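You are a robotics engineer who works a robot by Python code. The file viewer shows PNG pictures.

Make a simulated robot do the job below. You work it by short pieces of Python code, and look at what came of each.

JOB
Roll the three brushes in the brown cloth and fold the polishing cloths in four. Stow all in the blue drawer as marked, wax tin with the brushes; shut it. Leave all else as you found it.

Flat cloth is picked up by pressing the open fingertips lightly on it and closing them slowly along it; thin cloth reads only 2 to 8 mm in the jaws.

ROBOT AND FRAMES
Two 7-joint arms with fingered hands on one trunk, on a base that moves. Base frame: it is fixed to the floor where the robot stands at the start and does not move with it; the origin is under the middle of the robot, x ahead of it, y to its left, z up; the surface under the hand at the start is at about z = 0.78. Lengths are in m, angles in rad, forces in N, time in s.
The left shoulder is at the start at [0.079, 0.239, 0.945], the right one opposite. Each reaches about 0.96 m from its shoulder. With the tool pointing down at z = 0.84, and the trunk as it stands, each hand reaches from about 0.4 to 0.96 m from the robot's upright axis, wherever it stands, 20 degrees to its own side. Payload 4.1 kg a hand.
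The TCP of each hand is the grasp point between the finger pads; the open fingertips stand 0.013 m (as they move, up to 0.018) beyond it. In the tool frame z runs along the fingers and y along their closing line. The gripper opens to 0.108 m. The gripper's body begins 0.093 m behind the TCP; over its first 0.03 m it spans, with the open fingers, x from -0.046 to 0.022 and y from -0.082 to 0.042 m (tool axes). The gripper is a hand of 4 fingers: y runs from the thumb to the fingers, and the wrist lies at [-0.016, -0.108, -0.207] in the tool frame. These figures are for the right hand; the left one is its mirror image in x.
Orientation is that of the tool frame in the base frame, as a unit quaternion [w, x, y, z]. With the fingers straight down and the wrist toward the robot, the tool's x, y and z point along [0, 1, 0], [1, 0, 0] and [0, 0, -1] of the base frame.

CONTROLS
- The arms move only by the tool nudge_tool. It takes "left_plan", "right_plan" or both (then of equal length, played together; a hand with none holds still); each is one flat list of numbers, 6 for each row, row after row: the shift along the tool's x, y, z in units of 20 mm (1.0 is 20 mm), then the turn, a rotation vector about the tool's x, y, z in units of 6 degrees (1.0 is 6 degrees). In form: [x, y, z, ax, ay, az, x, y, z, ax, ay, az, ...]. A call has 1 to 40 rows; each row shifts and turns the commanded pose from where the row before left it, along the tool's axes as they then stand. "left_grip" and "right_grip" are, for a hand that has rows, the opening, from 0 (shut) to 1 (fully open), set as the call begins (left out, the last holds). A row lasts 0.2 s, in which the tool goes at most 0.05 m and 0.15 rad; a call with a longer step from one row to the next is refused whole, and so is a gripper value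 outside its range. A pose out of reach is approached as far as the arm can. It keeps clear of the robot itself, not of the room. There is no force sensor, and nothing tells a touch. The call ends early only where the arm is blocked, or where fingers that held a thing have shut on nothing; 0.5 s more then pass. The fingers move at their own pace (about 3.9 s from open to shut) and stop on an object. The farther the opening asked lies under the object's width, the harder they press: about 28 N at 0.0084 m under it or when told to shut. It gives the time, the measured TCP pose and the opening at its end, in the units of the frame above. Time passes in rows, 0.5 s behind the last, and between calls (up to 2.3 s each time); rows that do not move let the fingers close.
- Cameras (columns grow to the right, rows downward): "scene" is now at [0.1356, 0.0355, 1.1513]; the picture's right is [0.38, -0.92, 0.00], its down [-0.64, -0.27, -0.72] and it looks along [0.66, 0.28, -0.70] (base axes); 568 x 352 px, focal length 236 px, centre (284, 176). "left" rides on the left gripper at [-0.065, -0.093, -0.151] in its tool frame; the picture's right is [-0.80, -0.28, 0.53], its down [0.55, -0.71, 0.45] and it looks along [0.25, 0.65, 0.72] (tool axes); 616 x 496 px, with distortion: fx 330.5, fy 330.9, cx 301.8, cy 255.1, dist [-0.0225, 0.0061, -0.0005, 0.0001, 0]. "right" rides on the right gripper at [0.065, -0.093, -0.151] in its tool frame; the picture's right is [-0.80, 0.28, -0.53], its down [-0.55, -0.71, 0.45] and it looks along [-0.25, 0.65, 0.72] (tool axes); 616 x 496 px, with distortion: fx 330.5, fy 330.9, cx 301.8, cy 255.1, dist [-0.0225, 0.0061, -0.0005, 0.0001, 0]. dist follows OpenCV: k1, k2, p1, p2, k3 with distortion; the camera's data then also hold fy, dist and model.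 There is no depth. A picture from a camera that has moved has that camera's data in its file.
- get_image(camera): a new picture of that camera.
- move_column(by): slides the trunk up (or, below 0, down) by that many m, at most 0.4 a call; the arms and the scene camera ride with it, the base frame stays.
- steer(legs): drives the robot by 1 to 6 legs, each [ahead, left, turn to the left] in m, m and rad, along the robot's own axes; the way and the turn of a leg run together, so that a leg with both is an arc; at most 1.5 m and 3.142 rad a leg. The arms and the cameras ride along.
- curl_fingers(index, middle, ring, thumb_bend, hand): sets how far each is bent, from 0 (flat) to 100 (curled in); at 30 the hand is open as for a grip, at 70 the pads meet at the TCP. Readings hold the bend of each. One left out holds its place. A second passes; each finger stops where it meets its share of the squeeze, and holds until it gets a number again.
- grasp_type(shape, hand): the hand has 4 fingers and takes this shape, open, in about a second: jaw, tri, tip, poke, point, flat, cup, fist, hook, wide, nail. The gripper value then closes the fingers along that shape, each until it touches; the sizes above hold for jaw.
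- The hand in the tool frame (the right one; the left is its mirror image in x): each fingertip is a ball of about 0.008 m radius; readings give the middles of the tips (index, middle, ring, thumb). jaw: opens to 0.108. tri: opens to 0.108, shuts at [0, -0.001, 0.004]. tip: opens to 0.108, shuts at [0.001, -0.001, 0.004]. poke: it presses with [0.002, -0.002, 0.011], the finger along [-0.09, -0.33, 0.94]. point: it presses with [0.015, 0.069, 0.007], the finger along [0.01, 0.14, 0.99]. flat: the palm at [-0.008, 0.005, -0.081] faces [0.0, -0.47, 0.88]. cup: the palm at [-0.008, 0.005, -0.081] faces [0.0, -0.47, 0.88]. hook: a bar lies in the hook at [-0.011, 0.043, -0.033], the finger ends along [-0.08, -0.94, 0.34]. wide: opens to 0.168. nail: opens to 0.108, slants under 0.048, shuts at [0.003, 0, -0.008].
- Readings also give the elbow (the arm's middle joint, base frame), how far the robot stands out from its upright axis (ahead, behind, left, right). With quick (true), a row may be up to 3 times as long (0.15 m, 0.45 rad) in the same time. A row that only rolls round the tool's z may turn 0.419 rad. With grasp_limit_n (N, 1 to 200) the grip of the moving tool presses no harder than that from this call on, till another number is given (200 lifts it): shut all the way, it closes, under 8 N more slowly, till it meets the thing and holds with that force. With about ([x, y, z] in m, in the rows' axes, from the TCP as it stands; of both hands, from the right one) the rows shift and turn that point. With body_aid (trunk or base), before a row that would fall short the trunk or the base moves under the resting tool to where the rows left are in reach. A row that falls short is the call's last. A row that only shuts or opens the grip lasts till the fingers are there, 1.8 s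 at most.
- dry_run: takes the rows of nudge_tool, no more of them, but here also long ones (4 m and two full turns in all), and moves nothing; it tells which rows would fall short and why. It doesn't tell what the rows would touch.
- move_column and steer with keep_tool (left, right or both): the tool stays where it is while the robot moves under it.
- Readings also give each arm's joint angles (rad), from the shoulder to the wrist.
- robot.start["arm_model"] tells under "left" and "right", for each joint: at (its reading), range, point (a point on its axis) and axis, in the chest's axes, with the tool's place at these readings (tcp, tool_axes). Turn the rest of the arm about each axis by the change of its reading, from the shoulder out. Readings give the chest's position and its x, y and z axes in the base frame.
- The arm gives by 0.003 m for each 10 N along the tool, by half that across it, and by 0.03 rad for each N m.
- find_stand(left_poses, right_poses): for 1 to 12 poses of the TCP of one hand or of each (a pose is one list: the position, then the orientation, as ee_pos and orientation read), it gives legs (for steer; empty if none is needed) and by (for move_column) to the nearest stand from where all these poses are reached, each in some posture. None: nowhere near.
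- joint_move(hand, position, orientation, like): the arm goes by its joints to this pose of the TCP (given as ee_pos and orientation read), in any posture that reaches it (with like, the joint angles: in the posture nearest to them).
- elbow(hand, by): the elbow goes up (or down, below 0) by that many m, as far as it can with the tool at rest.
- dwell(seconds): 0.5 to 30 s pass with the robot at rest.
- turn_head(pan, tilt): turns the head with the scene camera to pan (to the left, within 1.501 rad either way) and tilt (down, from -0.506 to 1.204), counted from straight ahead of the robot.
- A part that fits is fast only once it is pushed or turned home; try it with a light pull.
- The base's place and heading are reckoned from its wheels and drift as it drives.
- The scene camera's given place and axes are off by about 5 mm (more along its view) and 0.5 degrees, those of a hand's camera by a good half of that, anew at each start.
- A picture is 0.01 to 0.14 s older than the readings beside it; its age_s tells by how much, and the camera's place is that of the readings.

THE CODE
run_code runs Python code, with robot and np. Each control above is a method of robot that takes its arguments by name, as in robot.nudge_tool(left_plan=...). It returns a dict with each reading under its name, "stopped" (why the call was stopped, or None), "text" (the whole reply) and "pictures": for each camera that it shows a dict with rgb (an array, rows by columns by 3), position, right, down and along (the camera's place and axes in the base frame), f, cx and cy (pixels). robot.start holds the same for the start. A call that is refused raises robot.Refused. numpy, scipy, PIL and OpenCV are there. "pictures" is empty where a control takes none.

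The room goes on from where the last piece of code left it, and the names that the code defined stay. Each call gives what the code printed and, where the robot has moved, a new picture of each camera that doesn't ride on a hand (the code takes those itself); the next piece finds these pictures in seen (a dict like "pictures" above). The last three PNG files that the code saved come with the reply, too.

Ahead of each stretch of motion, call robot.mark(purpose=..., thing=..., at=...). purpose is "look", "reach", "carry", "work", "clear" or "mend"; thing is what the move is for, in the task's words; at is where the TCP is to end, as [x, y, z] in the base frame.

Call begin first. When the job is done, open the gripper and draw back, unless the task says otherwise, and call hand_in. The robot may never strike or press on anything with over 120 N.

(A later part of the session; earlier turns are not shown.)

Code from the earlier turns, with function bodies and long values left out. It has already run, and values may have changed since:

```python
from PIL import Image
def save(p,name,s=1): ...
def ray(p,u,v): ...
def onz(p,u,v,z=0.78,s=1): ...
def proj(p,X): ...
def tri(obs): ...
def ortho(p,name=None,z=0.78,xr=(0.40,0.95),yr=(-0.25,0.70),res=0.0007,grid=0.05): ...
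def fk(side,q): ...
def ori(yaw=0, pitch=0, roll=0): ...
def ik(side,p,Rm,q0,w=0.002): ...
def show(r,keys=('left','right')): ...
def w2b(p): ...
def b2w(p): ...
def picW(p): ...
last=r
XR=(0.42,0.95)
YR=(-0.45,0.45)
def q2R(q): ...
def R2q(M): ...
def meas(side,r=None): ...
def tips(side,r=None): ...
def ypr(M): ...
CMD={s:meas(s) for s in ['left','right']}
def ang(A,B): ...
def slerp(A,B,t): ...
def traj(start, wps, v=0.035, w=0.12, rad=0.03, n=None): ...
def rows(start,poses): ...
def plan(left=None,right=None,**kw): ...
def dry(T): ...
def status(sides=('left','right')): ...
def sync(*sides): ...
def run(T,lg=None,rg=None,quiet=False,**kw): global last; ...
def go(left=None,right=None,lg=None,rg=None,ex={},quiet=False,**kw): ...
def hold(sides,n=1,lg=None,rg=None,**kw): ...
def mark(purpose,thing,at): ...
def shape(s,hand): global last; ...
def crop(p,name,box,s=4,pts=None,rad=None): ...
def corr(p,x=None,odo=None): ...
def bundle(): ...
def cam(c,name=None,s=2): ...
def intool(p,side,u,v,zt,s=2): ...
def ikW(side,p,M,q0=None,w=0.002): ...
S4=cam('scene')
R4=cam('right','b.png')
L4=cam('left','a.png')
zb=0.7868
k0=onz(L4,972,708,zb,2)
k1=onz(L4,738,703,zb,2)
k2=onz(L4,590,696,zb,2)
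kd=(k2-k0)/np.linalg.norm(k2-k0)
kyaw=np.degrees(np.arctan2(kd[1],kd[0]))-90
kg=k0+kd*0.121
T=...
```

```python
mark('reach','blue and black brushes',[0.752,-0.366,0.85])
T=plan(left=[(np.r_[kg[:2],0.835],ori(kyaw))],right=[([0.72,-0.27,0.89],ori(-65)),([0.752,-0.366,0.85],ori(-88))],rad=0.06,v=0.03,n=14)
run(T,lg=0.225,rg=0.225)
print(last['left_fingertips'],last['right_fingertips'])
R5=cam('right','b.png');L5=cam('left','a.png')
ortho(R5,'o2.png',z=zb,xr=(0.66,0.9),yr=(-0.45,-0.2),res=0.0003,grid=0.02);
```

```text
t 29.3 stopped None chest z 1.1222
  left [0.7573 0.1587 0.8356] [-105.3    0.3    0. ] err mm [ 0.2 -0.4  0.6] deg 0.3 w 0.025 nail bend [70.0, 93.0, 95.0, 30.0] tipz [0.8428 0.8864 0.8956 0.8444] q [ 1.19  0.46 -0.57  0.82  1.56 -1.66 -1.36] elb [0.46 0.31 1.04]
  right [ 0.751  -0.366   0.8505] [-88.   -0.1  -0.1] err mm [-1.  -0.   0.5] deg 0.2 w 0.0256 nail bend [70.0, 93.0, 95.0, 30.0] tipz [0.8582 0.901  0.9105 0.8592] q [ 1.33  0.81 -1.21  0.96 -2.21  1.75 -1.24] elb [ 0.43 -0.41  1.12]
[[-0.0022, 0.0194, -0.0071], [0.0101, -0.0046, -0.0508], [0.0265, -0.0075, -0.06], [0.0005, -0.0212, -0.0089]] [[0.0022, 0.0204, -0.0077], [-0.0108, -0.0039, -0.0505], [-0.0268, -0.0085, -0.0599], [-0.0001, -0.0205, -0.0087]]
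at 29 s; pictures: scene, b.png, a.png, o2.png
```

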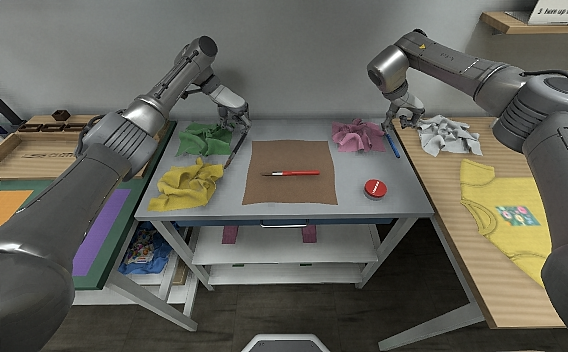

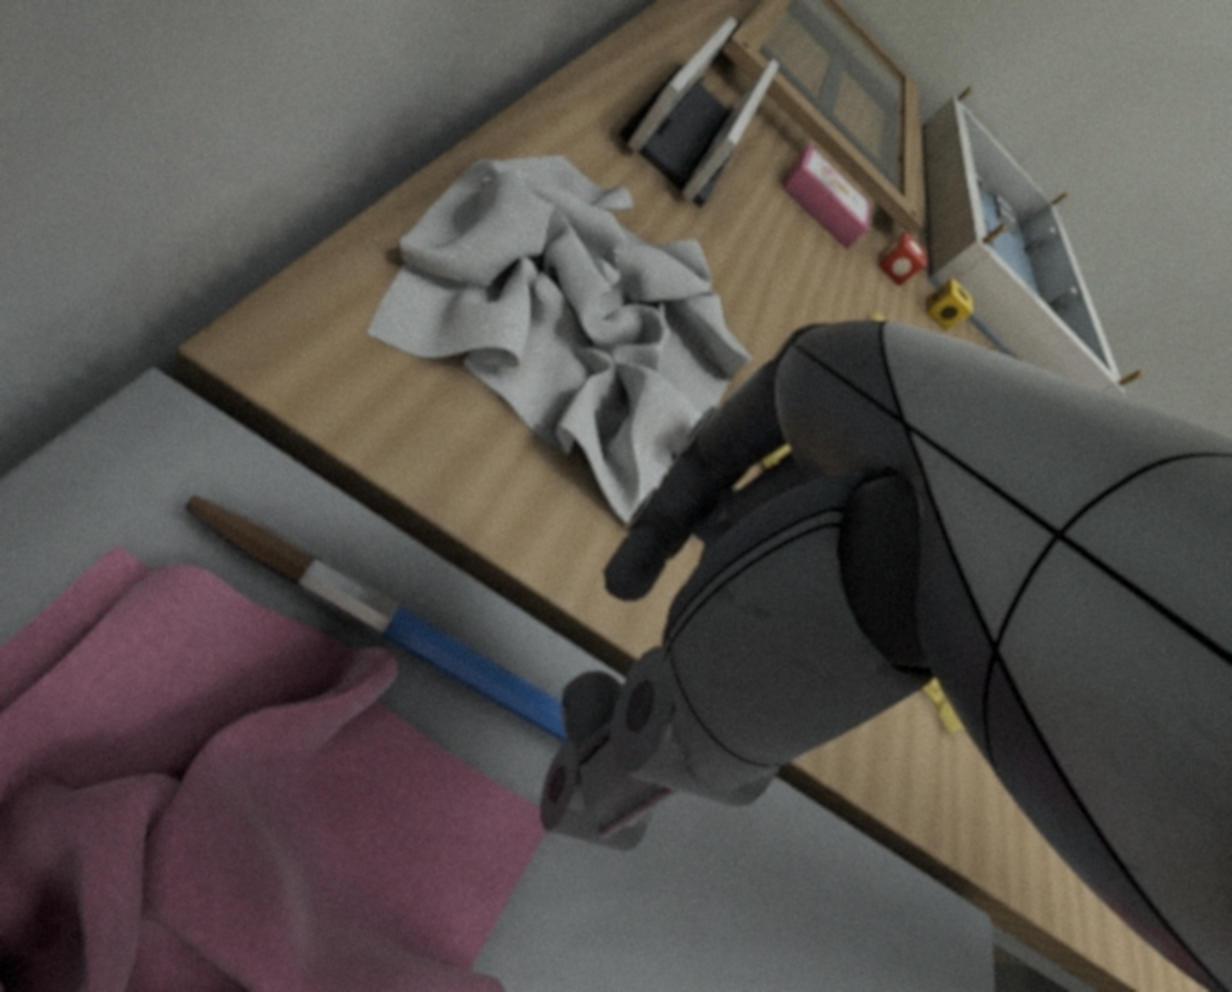

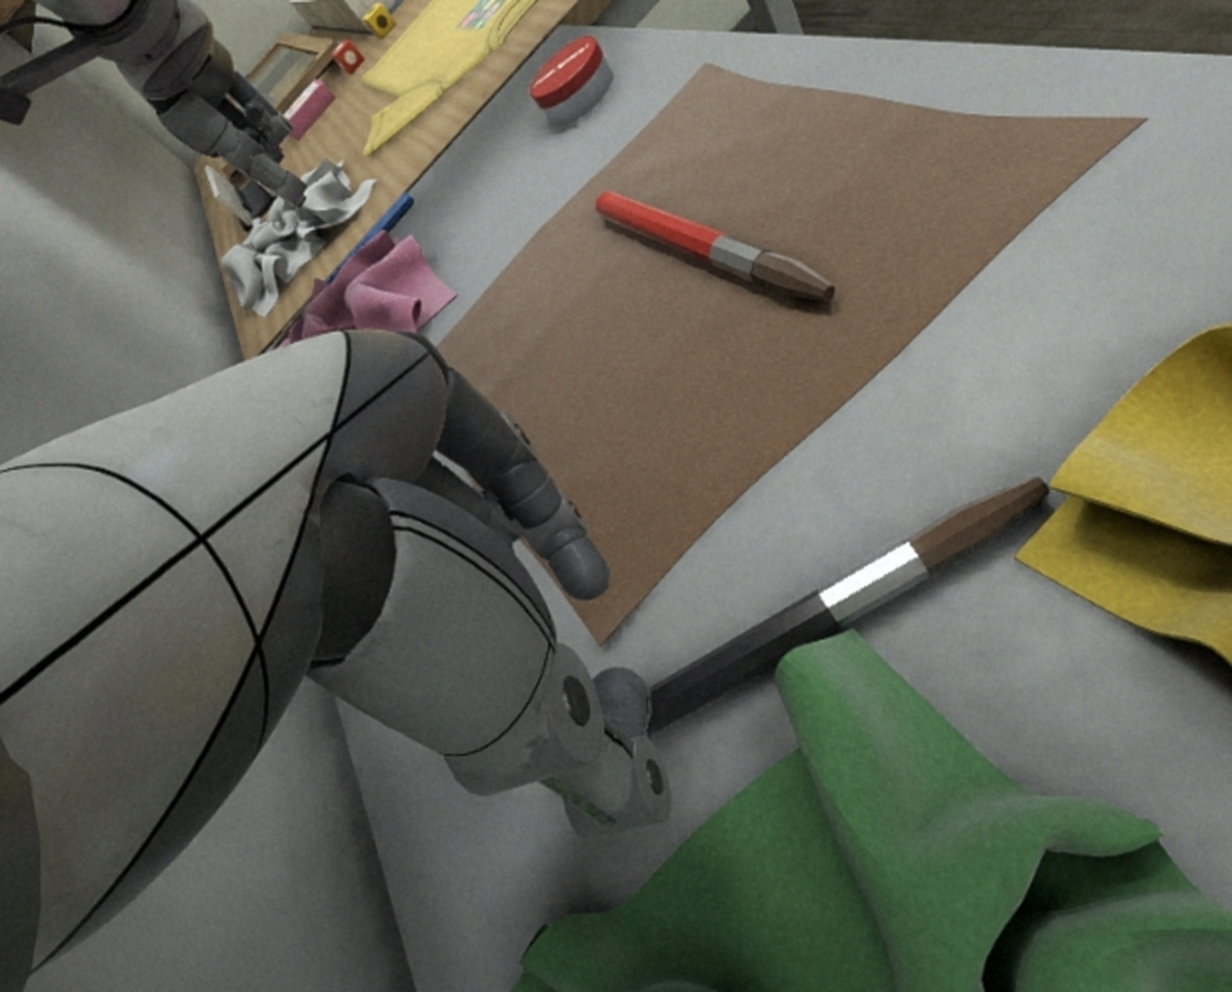

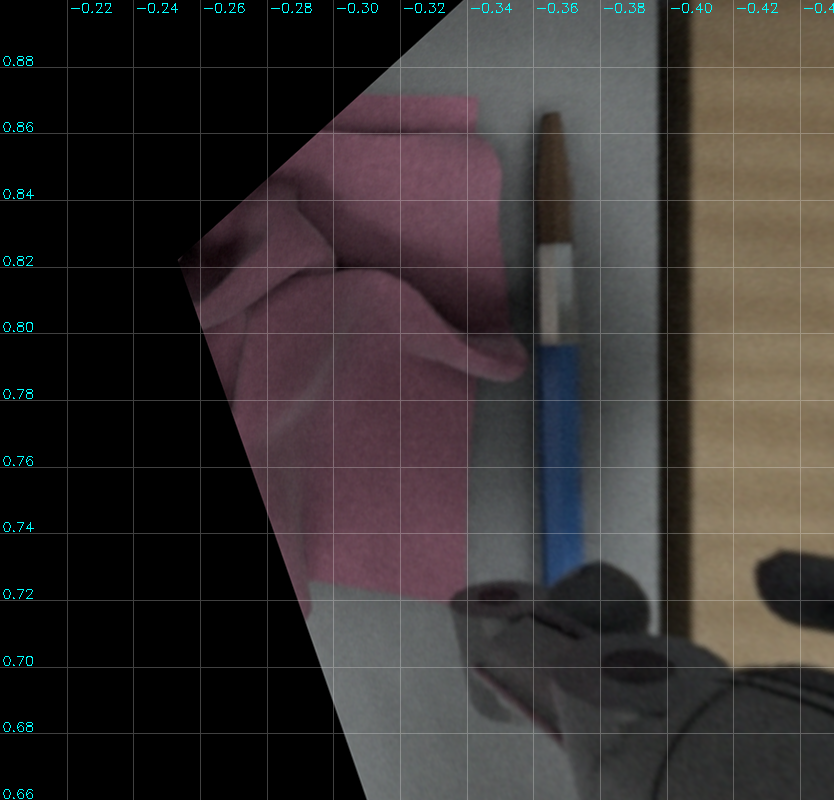

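```python
print(onz(L5,1043,487,zb,2),onz(L5,829,609,zb,2),onz(L5,660,705,zb,2))
mark('reach','blue and black brushes',[0.758,-0.370,0.781])
go(left=[(np.r_[kg[0],kg[1]-0.001,0.80],None,0.018),(np.r_[kg[0],kg[1]-0.001,0.7815],None,0.006)],right=[([0.758,-0.370,0.80],ori(-88.5),0.02),([0.758,-0.370,0.7815],None,0.006)],rad=0.005)
print(last['left_fingertips'],last['right_fingertips'])
R5=cam('right','b.png');L5=cam('left','a.png')
```

```text
[0.6422183  0.19323812 0.7868    ] [0.70817299 0.17423838 0.7868    ] [0.76939844 0.15677664 0.7868    ]
t 31.5 stopped None chest z 1.1203
  left [0.7571 0.1587 0.7826] [-105.1    0.3    0. ] err mm [-0.   0.6  1.1] deg 0.4 w 0.025 nail bend [70.0, 93.0, 95.0, 30.0] tipz [0.7898 0.8334 0.8426 0.7914] q [ 1.17  0.4  -0.58  0.71  1.52 -1.61 -1.46] elb [0.45 0.3  1.02]
  right [ 0.7569 -0.3694  0.7821] [-88.5  -0.1   0.2] err mm [-1.1  0.6  0.6] deg 0.3 w 0.0256 nail bend [70.0, 93.0, 95.0, 30.0] tipz [0.7898 0.8326 0.8419 0.7908] q [ 1.25  0.74 -1.2   0.86 -2.26  1.65 -1.23] elb [ 0.44 -0.39  1.08]
[[-0.0022, 0.0194, -0.0071], [0.0101, -0.0046, -0.0508], [0.0265, -0.0075, -0.06], [0.0005, -0.0212, -0.0089]] [[0.0022, 0.0204, -0.0077], [-0.0108, -0.0039, -0.0505], [-0.0268, -0.0085, -0.0599], [-0.0001, -0.0205, -0.0087]]
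at 32 s; pictures: scene, b.png, a.png
```

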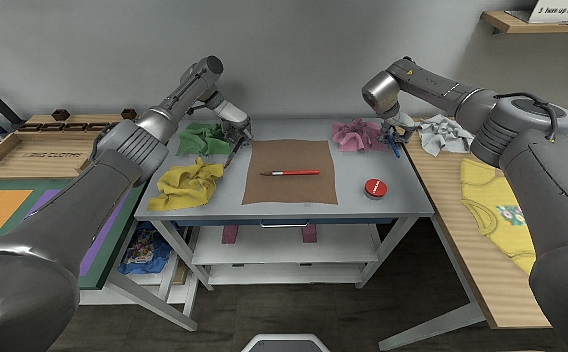

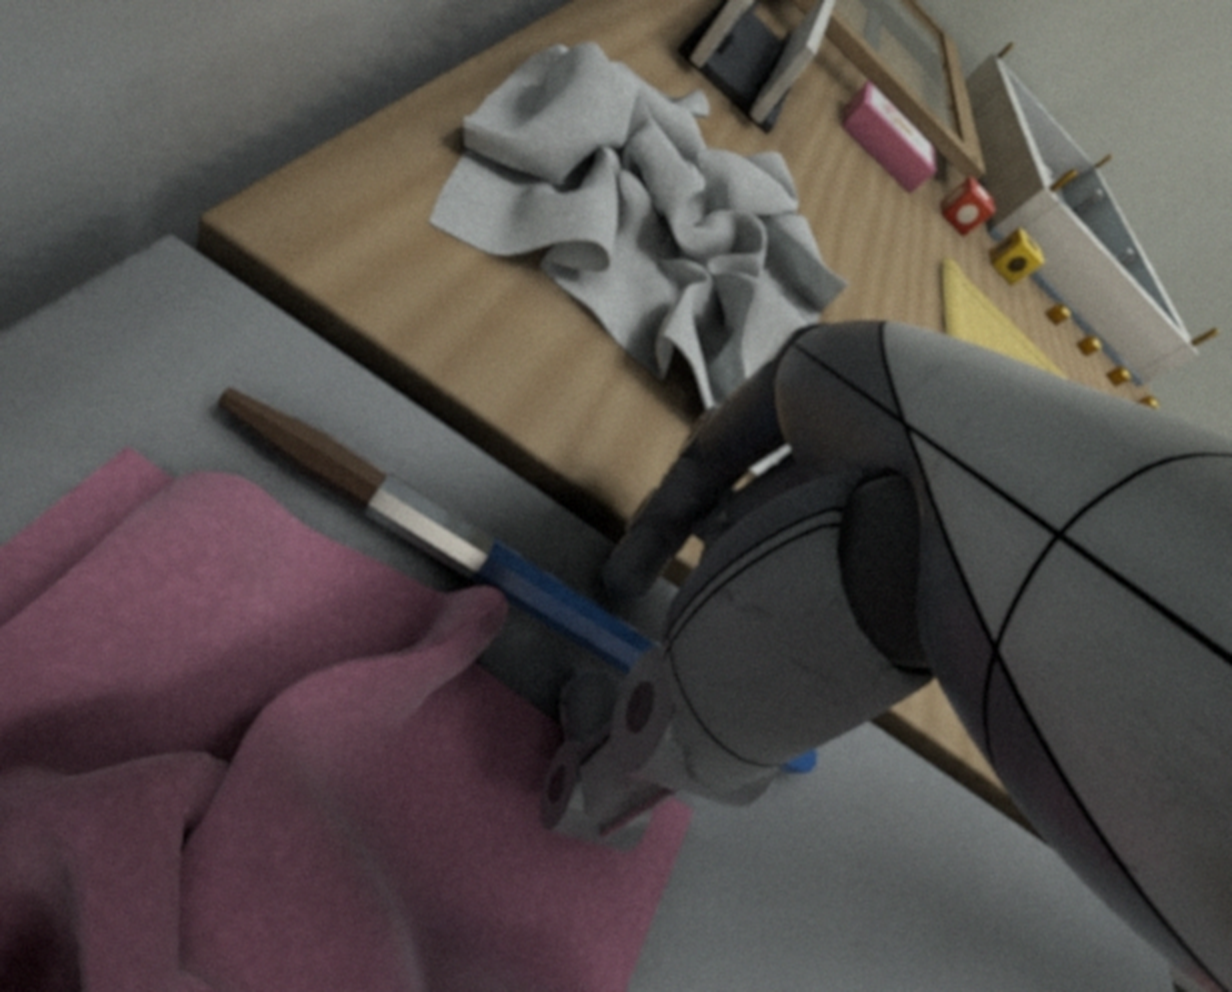

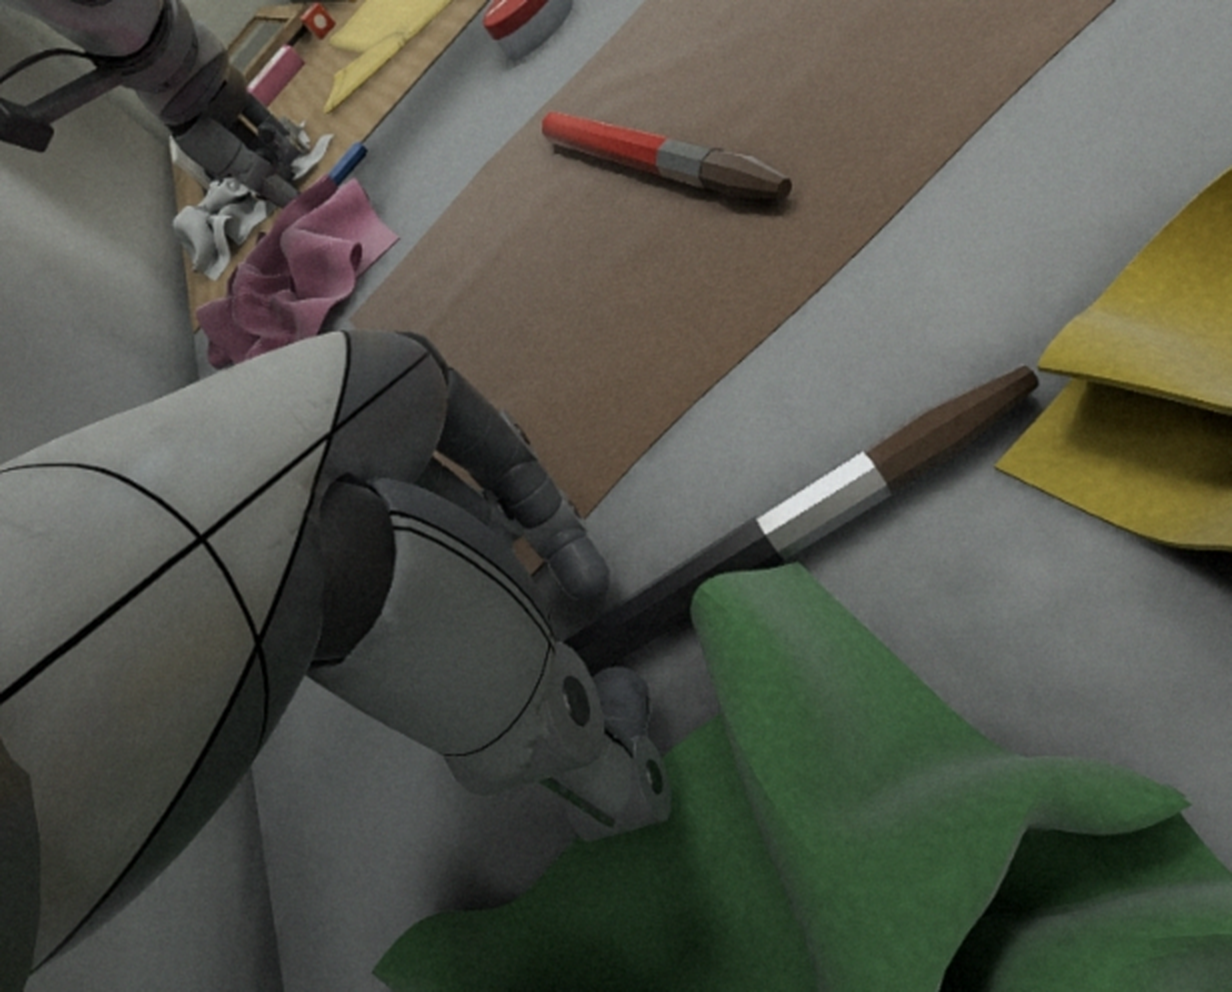

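```python
def rel(side,d,M=None,v=None):
    w=(CMD[side][0]+np.array(d,float),M);return w if v is None else w+(v,)
go(left=[rel('left',[0,0,-0.002])],right=[rel('right',[0,0,-0.002])])
hold(['left','right'],2,lg=0,rg=0,grasp_limit_n=5)
print(last['left_fingertips'],last['right_fingertips'])
mark('carry','blue and black brushes',[0.758,-0.370,0.815])
go(left=[rel('left',[0,0,0.035],v=0.008)],right=[rel('right',[0,0,0.035],v=0.008)])
print(last['left_fingertips'],last['right_fingertips'])
R5=cam('right','b.png');L5=cam('left','a.png')
```

```text
t 32.8 stopped None chest z 1.1204
  left [0.7571 0.1581 0.7804] [-105.3    0.3    0. ] err mm [0.  0.  0.9] deg 0.3 w 0.0256 nail bend [70.0, 93.0, 95.0, 30.0] tipz [0.788  0.8312 0.8404 0.7892] q [ 1.18  0.4  -0.58  0.69  1.52 -1.6  -1.48] elb [0.46 0.29 1.02]
  right [ 0.7574 -0.3704  0.7815] [-88.5  -0.1   0.2] err mm [-0.6 -0.4  2. ] deg 0.3 w 0.0246 nail bend [70.0, 93.0, 95.0, 30.0] tipz [0.7884 0.832  0.8413 0.7902] q [ 1.25  0.74 -1.2   0.85 -2.27  1.64 -1.23] elb [ 0.44 -0.39  1.08]
t 34.5 stopped None chest z 1.1203
  left [0.7571 0.1583 0.7799] [-1.051e+02  4.000e-01 -1.000e-01] err mm [-0.   0.2  0.4] deg 0.4 w 0.0109 nail bend [73.0, 97.0, 99.0, 30.0] tipz [0.7875 0.8379 0.846  0.7889] q [ 1.17  0.4  -0.58  0.69  1.52 -1.6  -1.47] elb [0.45 0.29 1.02]
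  right [ 0.7572 -0.3699  0.7809] [-88.5  -0.1   0.2] err mm [-0.8  0.1  1.4] deg 0.3 w 0.0077 nail bend [73.0, 97.0, 99.0, 30.0] tipz [0.7894 0.8379 0.847  0.7897] q [ 1.25  0.74 -1.2   0.85 -2.27  1.64 -1.23] elb [ 0.44 -0.39  1.08]
[[-0.0033, 0.0124, -0.0075], [0.0089, -0.0032, -0.058], [0.027, -0.0076, -0.0662], [-0.0013, -0.0136, -0.0091]] [[0.003, 0.0102, -0.0085], [-0.0091, -0.0046, -0.057], [-0.0267, -0.008, -0.0662], [0.001, -0.013, -0.0088]]
t 36.0 stopped None chest z 1.1203
  left [0.7563 0.1584 0.8149] [-105.1    0.3    0. ] err mm [-0.8  0.3  0.4] deg 0.4 w 0.0102 nail bend [72.0, 99.0, 100.0, 30.0] tipz [0.8225 0.8756 0.884  0.8239] q [ 1.17  0.44 -0.56  0.8   1.53 -1.65 -1.39] elb [0.45 0.31 1.03]
  right [ 0.7573 -0.3697  0.8156] [-88.5  -0.2   0.2] err mm [-0.7  0.3  1.1] deg 0.3 w 0.0054 nail bend [73.0, 100.0, 100.0, 29.0] tipz [0.8232 0.8776 0.8848 0.8245] q [ 1.29  0.77 -1.2   0.9  -2.24  1.69 -1.24] elb [ 0.44 -0.4   1.1 ]
[[-0.0033, 0.0124, -0.0075], [0.0094, -0.0031, -0.0607], [0.0269, -0.0056, -0.0691], [-0.0013, -0.0136, -0.0091]] [[0.0031, 0.0089, -0.0076], [-0.0094, -0.0039, -0.062], [-0.0259, -0.006, -0.0693], [0.0021, -0.0123, -0.0088]]
at 36 s; pictures: scene, b.png, a.png
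```

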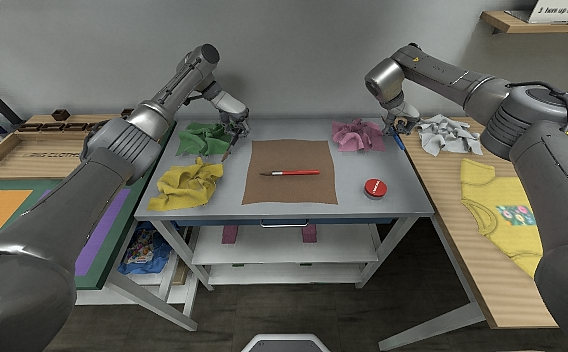

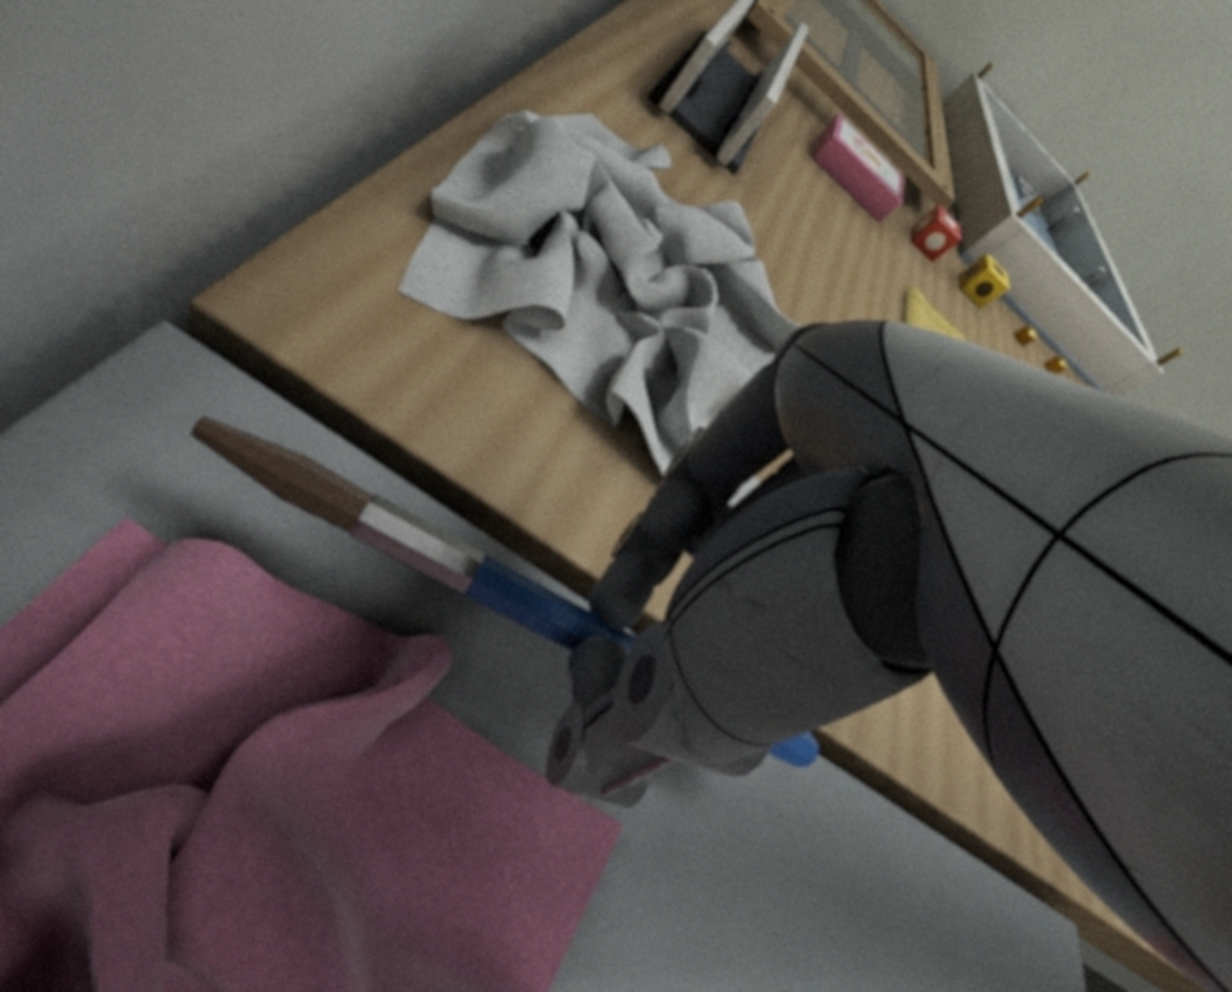

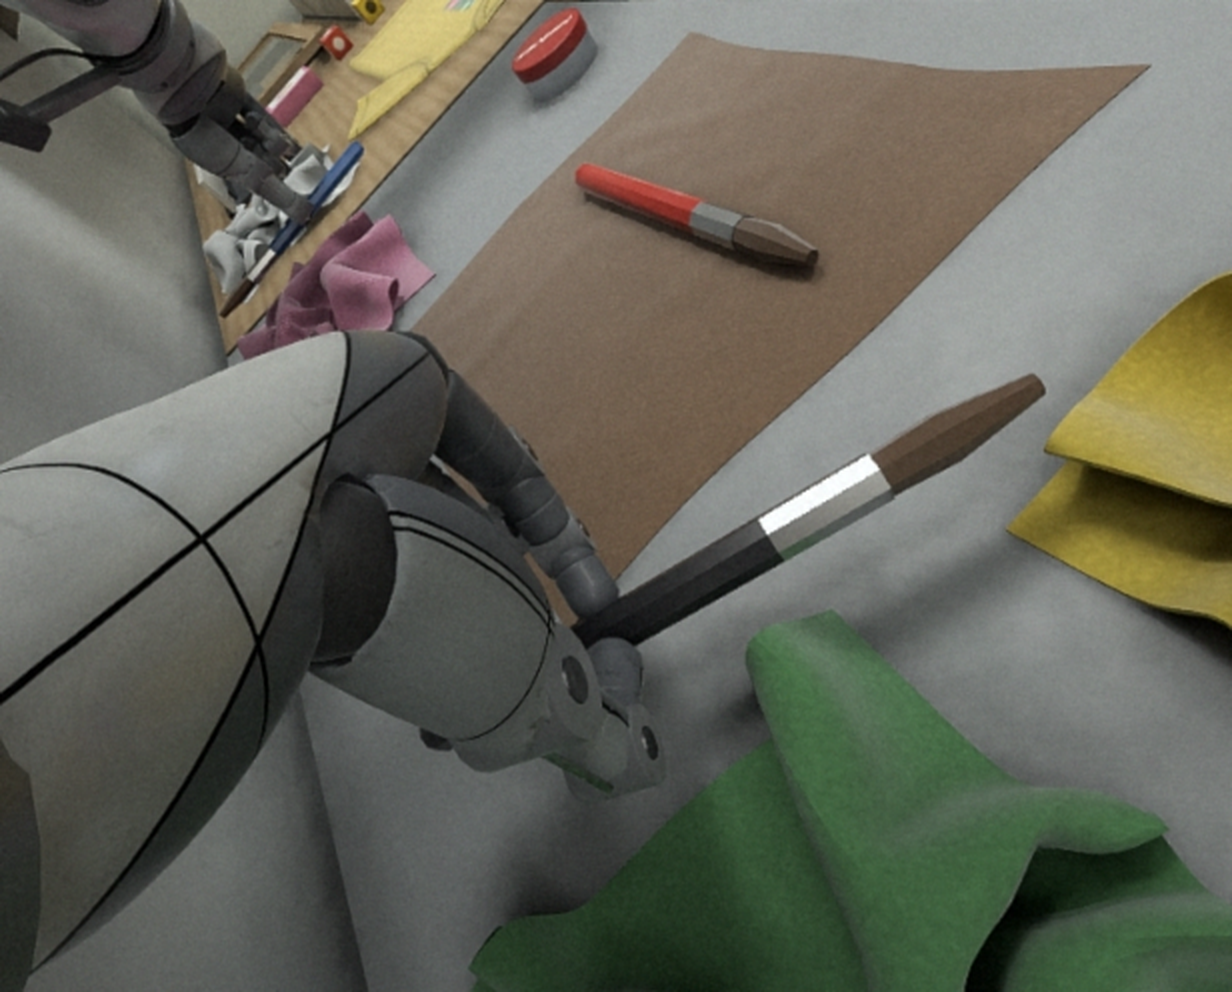

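```python
R6=cam('right');L6=cam('left')
print(robot.get_image(camera='right')['text'][:200])
a=crop(R5,None,(240,240,380,380),5,tips('right')[[0,3]],0.008);b=crop(R6,None,(240,240,380,380),5)
Image.fromarray(np.hstack([a,b])).save('a.png')
crop(L6,'b.png',(60,20,230,180),6)
print('tip',tri([(R6,199,427,2),(L6,224,311,2)]),'end',tri([(R6,810,754,2),(L6,358,147,2)]),'ferrule',tri([(R6,478,578,2),(L6,272,255,2)]),meas('right')[0])
```

```text
taken
tip (array([ 0.8634, -0.3577,  0.8153]), [0.0023, 0.0023]) end (array([ 0.6843, -0.3726,  0.818 ]), [0.0012, 0.0012]) ferrule (array([ 0.7972, -0.3636,  0.8148]), [0.0024, 0.0024]) [ 0.75734819 -0.36974616  0.8156    ]
at 36 s; pictures: a.png, b.png
```

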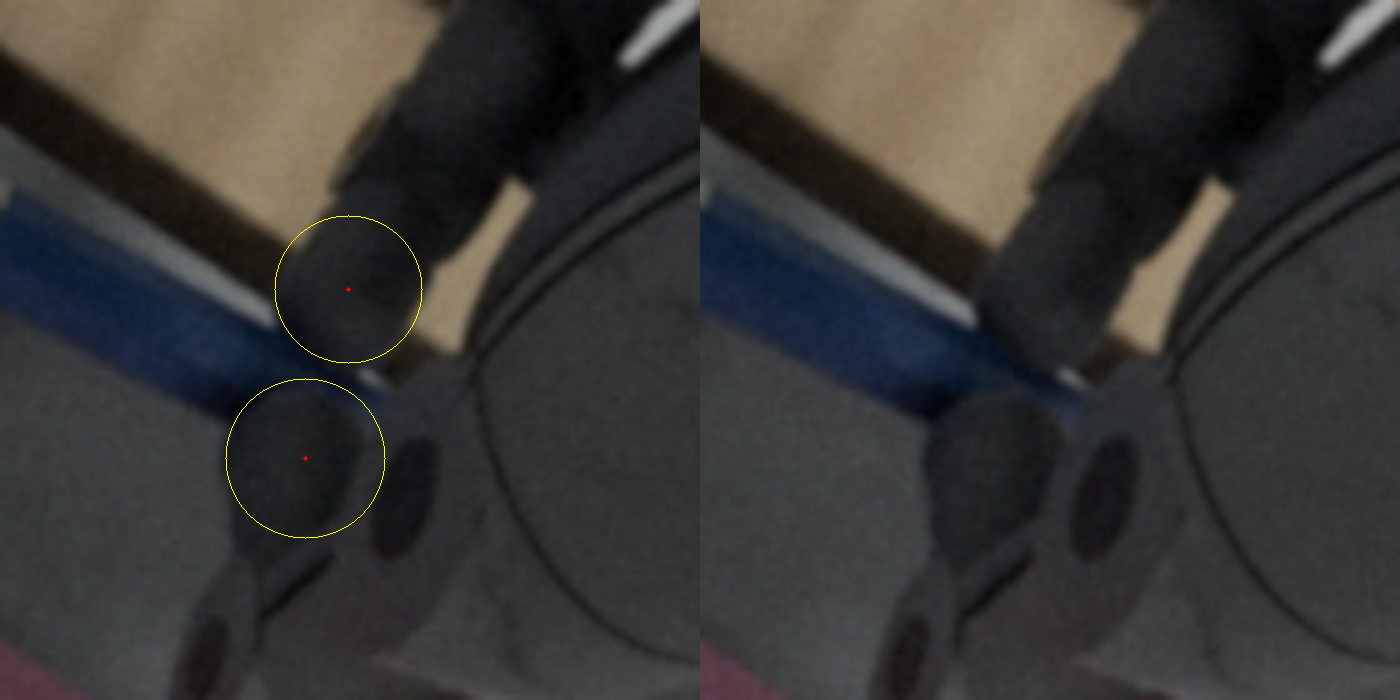

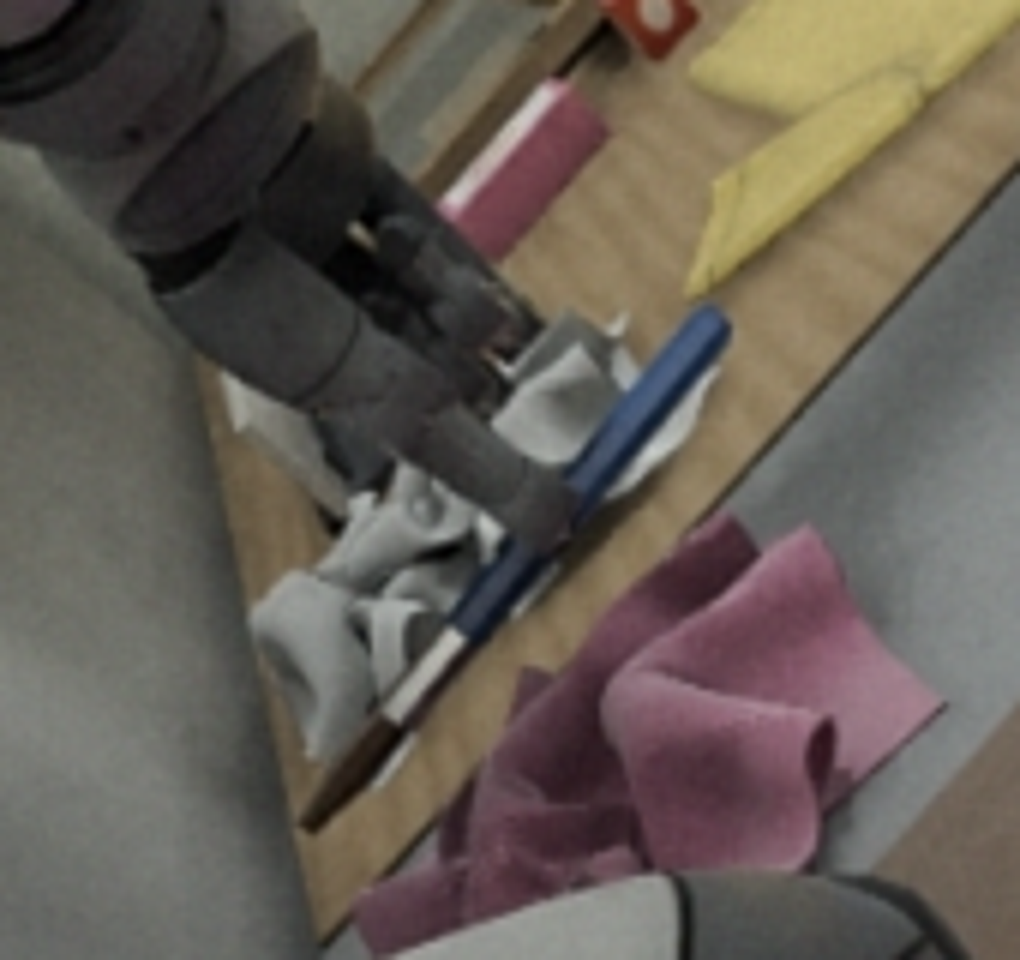

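```python
Mb=ori(-3.3,20);off=np.array([0.0166,-0.003,0.0])
pb=np.array([0.6005,-0.012,0.7915])-Mb@off;print(pb)
mark('carry','blue brush',pb)
T=plan(right=[([0.745,-0.36,0.835],ori(-86),0.01),([0.66,-0.24,0.84],ori(-45,5),0.018),(pb+[0,-0.02,0.035],Mb,0.018),(pb+[0,0,0.016],Mb,0.01)],w=0.08,rad=0.04)
dry(T);run(T)
R6=cam('right','b.png');L6=cam('left','a.png')
```

```text
[ 0.60235884 -0.02873475  0.79252606]
DRY 27 rows: every row is in reach
right fingertips at the last pose, as now bent (base frame): [[0.694, 0.226, 0.819], [0.665, 0.213, 0.866], [0.66, 0.195, 0.872], [0.674, 0.225, 0.813]]
t 42.5 stopped None chest z 1.1224
  right [ 0.6009 -0.0292  0.8093] [-3.3 20.2  0.1] err mm [-1.5 -0.5  0.8] deg 0.2 w 0.0058 nail bend [73.0, 100.0, 100.0, 30.0] tipz [0.8195 0.8661 0.872  0.8133] q [ 1.33  0.64 -1.46  2.02 -2.77  1.6  -1.34] elb [ 0.45 -0.35  1.09]
at 43 s; pictures: scene, b.png, a.png
```

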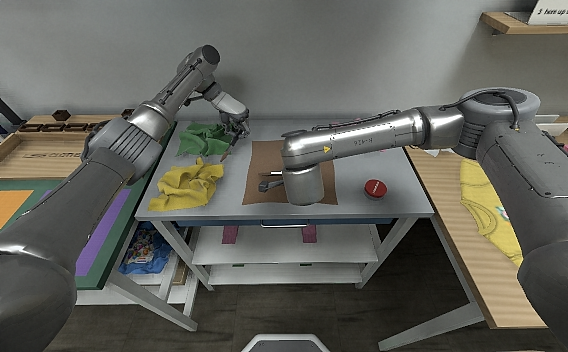

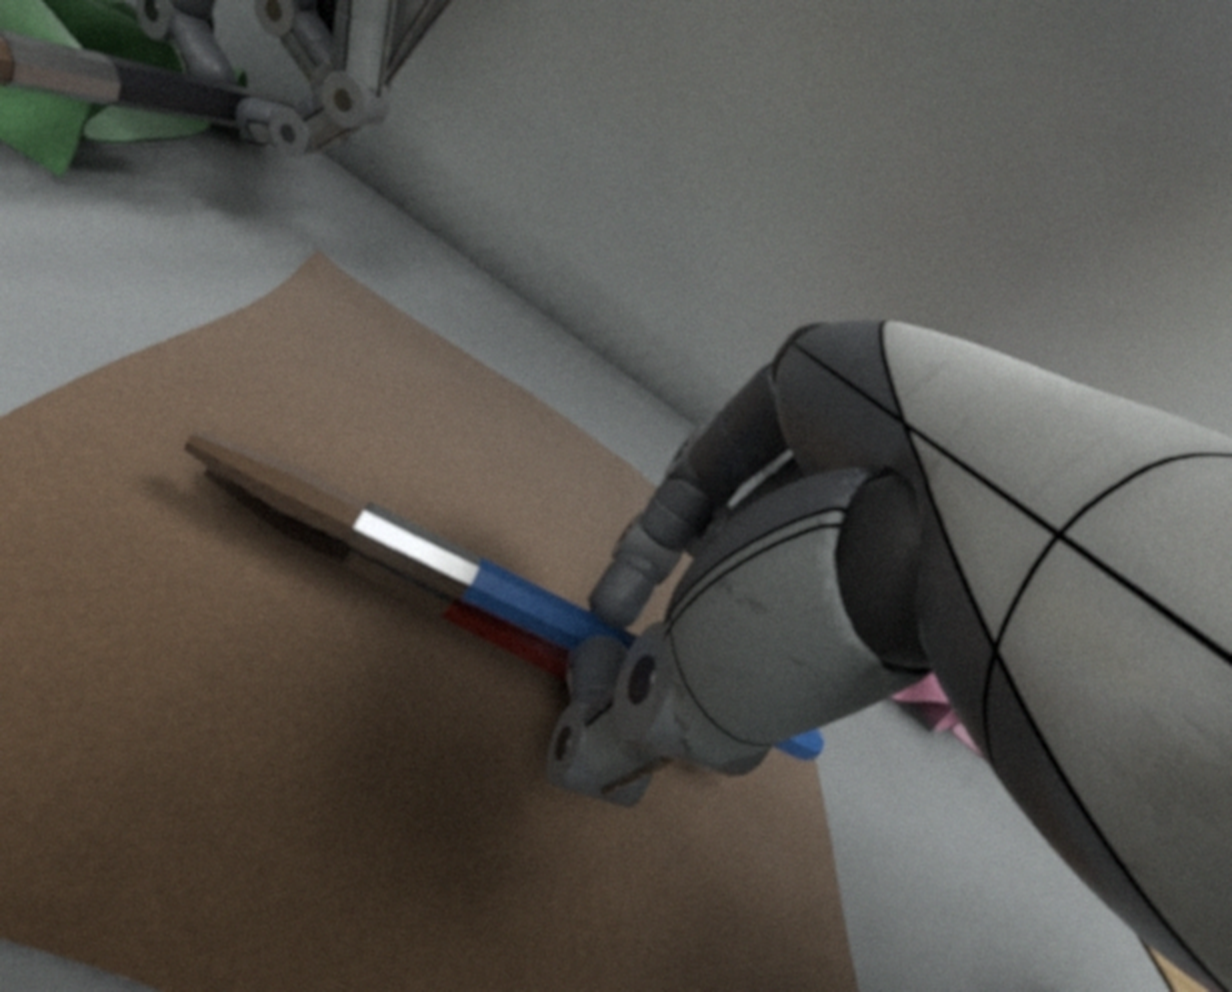

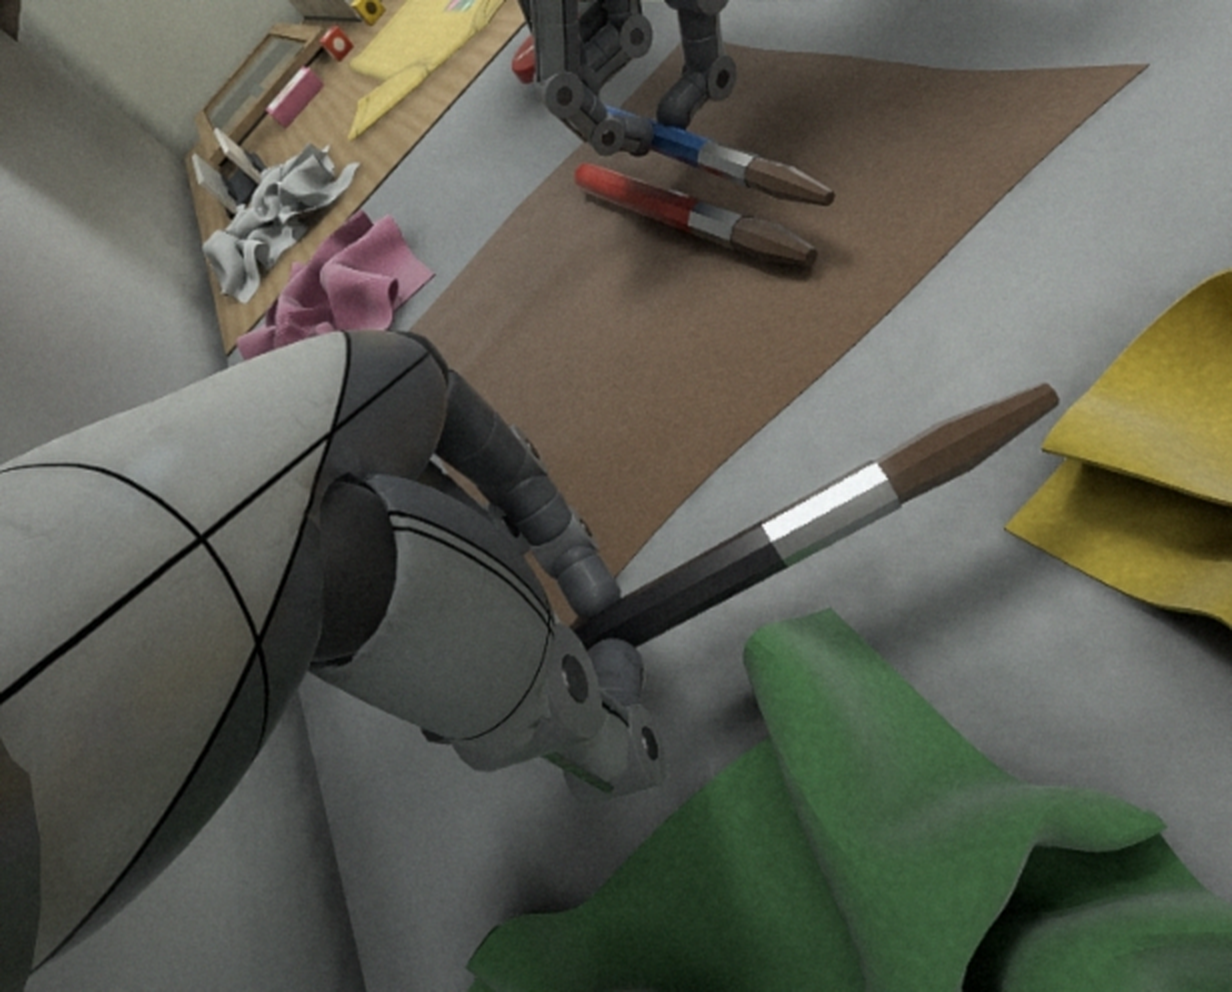

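```python
print('blue tip',tri([(R6,191,443,2),(L6,830,198,2)]),'ferrule',tri([(R6,471,580,2),(L6,701,152,2)]))
go(right=[(pb+[0.001,0,0],Mb,0.006)],quiet=True)
mark('clear','blue brush',[0.56,-0.2,0.88])
hold(['right'],1,rg=0.16,grasp_limit_n=200)
# black brush in the left tool: middle at x=-0.025
Mk=ori(0,20);pk=np.array([0.586,-0.012,0.795])-Mk@np.array([-0.025,-0.001,-0.006]);print(pk)
mark('carry','black brush',pk)
T=plan(right=[(pb+[0,0,0.02],Mb,0.008),([0.58,-0.10,0.86],ori(0,10),0.03),([0.56,-0.21,0.87],ori(10,0),0.03)],
       left=[([0.74,0.15,0.835],ori(-98),0.012),([0.65,0.09,0.84],ori(-45,8),0.02),(pk+[0,0.02,0.035],Mk,0.02),(pk+[0,0,0.018],Mk,0.01)],w=0.1,rad=0.04)
dry(T);run(T)
R6=cam('right','b.png');L6=cam('left','a.png')
```

```text
blue tip (array([0.5994, 0.0812, 0.8003]), [0.0001, 0.0001]) ferrule (array([0.6002, 0.0096, 0.8066]), [0.0014, 0.0014])
t 44.9 stopped None chest z 1.1224
  right [ 0.6021 -0.0288  0.7934] [-3.3 20.2  0.1] err mm [-1.3 -0.1  0.9] deg 0.2 w 0.017 nail bend [71.0, 94.0, 95.0, 30.0] tipz [0.805  0.8413 0.8466 0.796 ] q [ 1.31  0.62 -1.48  2.   -2.8   1.58 -1.33] elb [ 0.45 -0.35  1.08]
[0.58899181 0.013      0.78970386]
DRY 24 rows: every row is in reach
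left fingertips at the last pose, as now bent (base frame): [[0.681, 0.261, 0.819], [0.648, 0.271, 0.864], [0.642, 0.288, 0.871], [0.658, 0.262, 0.812]]
right fingertips at the last pose, as now bent (base frame): [[0.677, 0.045, 0.878], [0.66, 0.029, 0.924], [0.661, 0.011, 0.931], [0.645, 0.035, 0.88]]
t 50.8 stopped None chest z 1.1219
  left [0.5884 0.0117 0.8081] [-0.1 20.   0.1] err mm [-0.6 -1.3  0.4] deg 0.1 w 0.0099 nail bend [72.0, 99.0, 100.0, 30.0] tipz [0.8189 0.8641 0.8722 0.812 ] q [ 0.48  0.22 -0.92  2.   -0.35 -1.6   1.03] elb [0.28 0.28 0.8 ]
  right [ 0.5587 -0.2112  0.8702] [9.9 0.  0.2] err mm [-1.3 -1.2  0.2] deg 0.2 w 0.017 nail bend [71.0, 93.0, 95.0, 30.0] tipz [0.8766 0.9229 0.9298 0.879 ] q [ 1.4   1.29 -1.45  2.1  -2.14  0.99 -1.97] elb [ 0.33 -0.53  1.19]
at 51 s; pictures: scene, b.png, a.png
```

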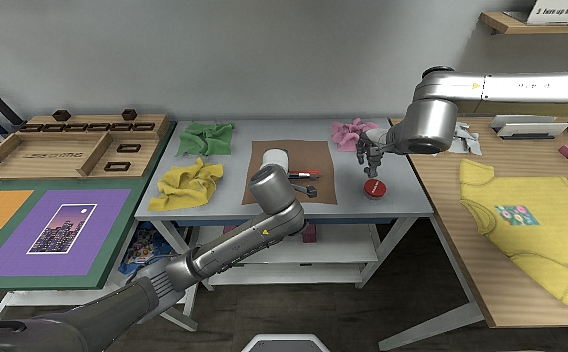

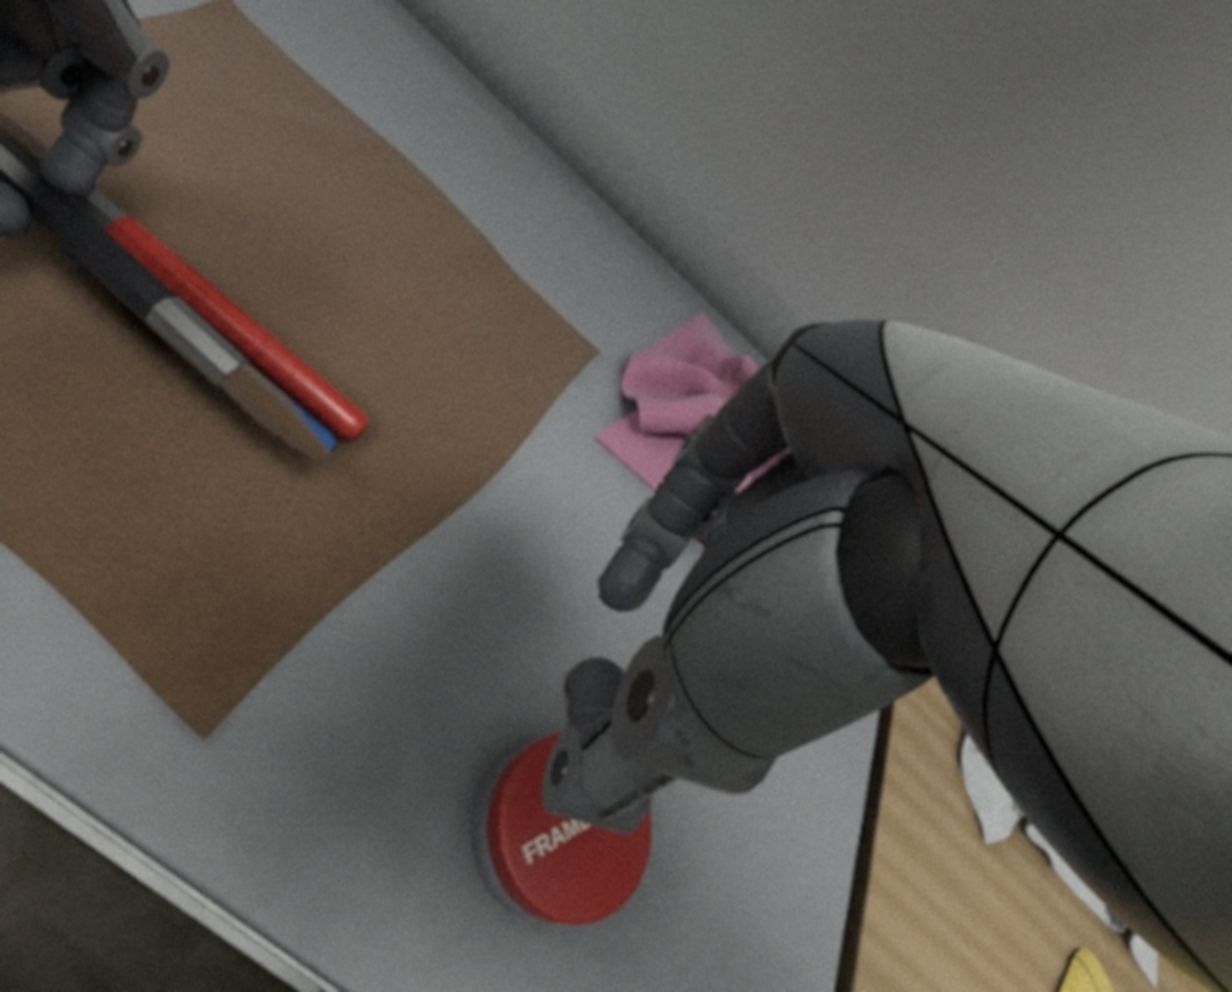

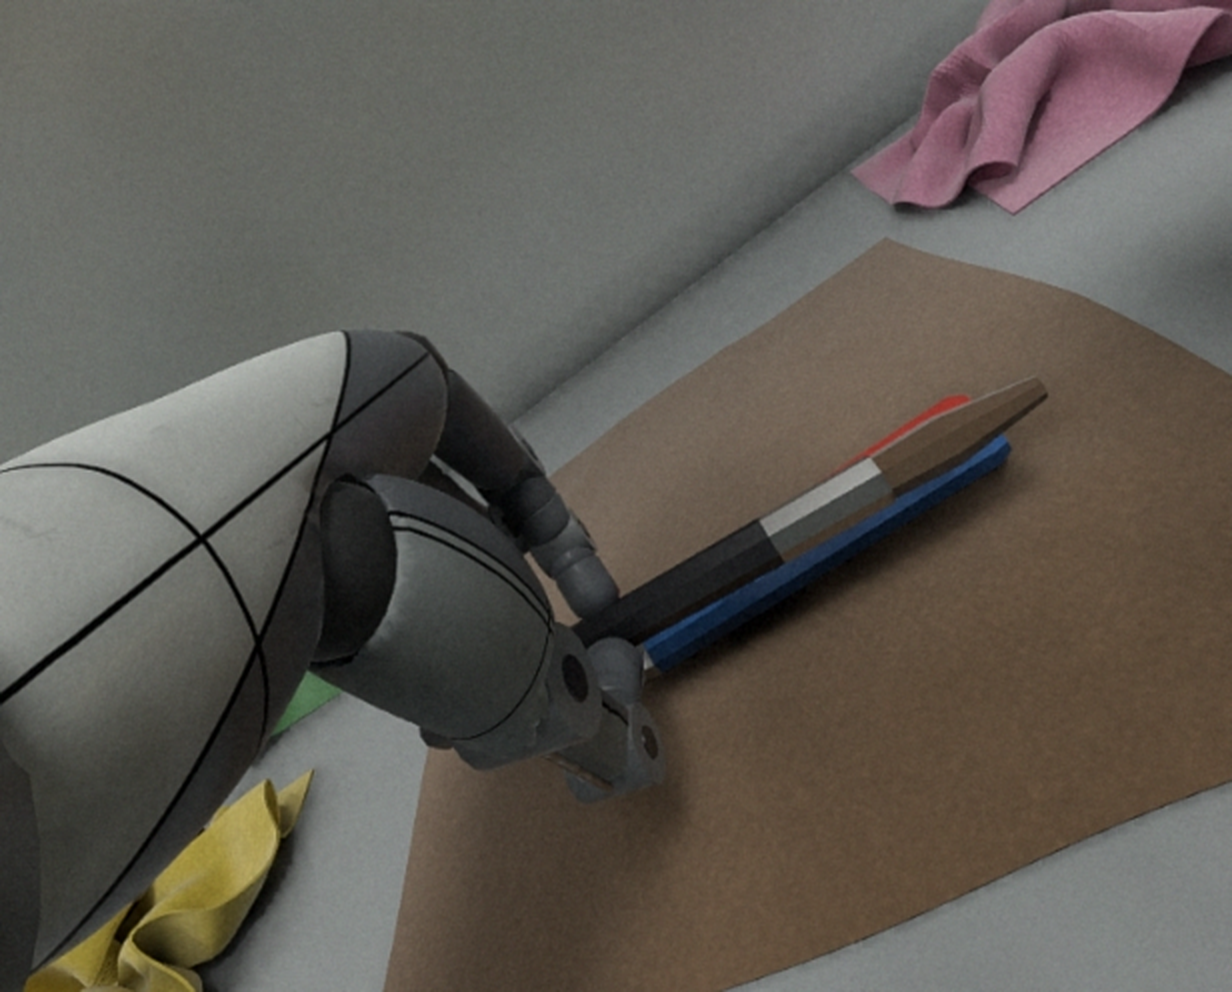

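```python
print('black tip',tri([(R6,322,455,2),(L6,1041,388,2)]),'ferrule',tri([(R6,160,308,2),(L6,771,542,2)]))
print('blue end',onz(L6,1003,448,0.7885,2),onz(L6,652,652,0.7885,2),'red end',onz(R6,355,426,0.7885,2),onz(R6,122,232,0.7885,2))
go(left=[(pk+[0,0,0.001],Mk,0.006)],quiet=True)
mark('clear','black brush',[0.56,0.09,0.87])
hold(['left'],1,lg=0.17,grasp_limit_n=200)
go(left=[(pk+[0,0,0.025],Mk,0.008),([0.57,0.07,0.87],ori(-5,0),0.03)])
L6=cam('left','a.png');R6=cam('right','b.png')
```

```text
black tip (array([ 0.5848, -0.1096,  0.8076]), [0.0, 0.0]) ferrule (array([ 0.585 , -0.0404,  0.8114]), [0.0001, 0.0001])
blue end [ 0.59589084 -0.1008786   0.7885    ] [0.59987047 0.00947813 0.7885    ] red end [ 0.61626746 -0.10352864  0.7885    ] [0.61367975 0.00645487 0.7885    ]
t 53.9 stopped None chest z 1.1219
  left [0.5888 0.0125 0.7914] [-0.1 20.   0.1] err mm [-0.2 -0.5  0.7] deg 0.1 w 0.0182 nail bend [71.0, 94.0, 96.0, 30.0] tipz [0.8032 0.8398 0.8458 0.7941] q [ 0.46  0.22 -0.93  1.98 -0.37 -1.55  1.04] elb [0.27 0.29 0.79]
t 55.8 stopped None chest z 1.1221
  left [0.5694 0.0701 0.8707] [-5.1  0.1 -0.1] err mm [-0.6  0.1  0.7] deg 0.2 w 0.0182 nail bend [71.0, 93.0, 95.0, 30.0] tipz [0.8773 0.9216 0.9306 0.8798] q [ 0.61  0.22 -0.61  2.18  0.15 -2.    0.79] elb [0.33 0.28 0.83]
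at 56 s; pictures: scene, a.png, b.png
```

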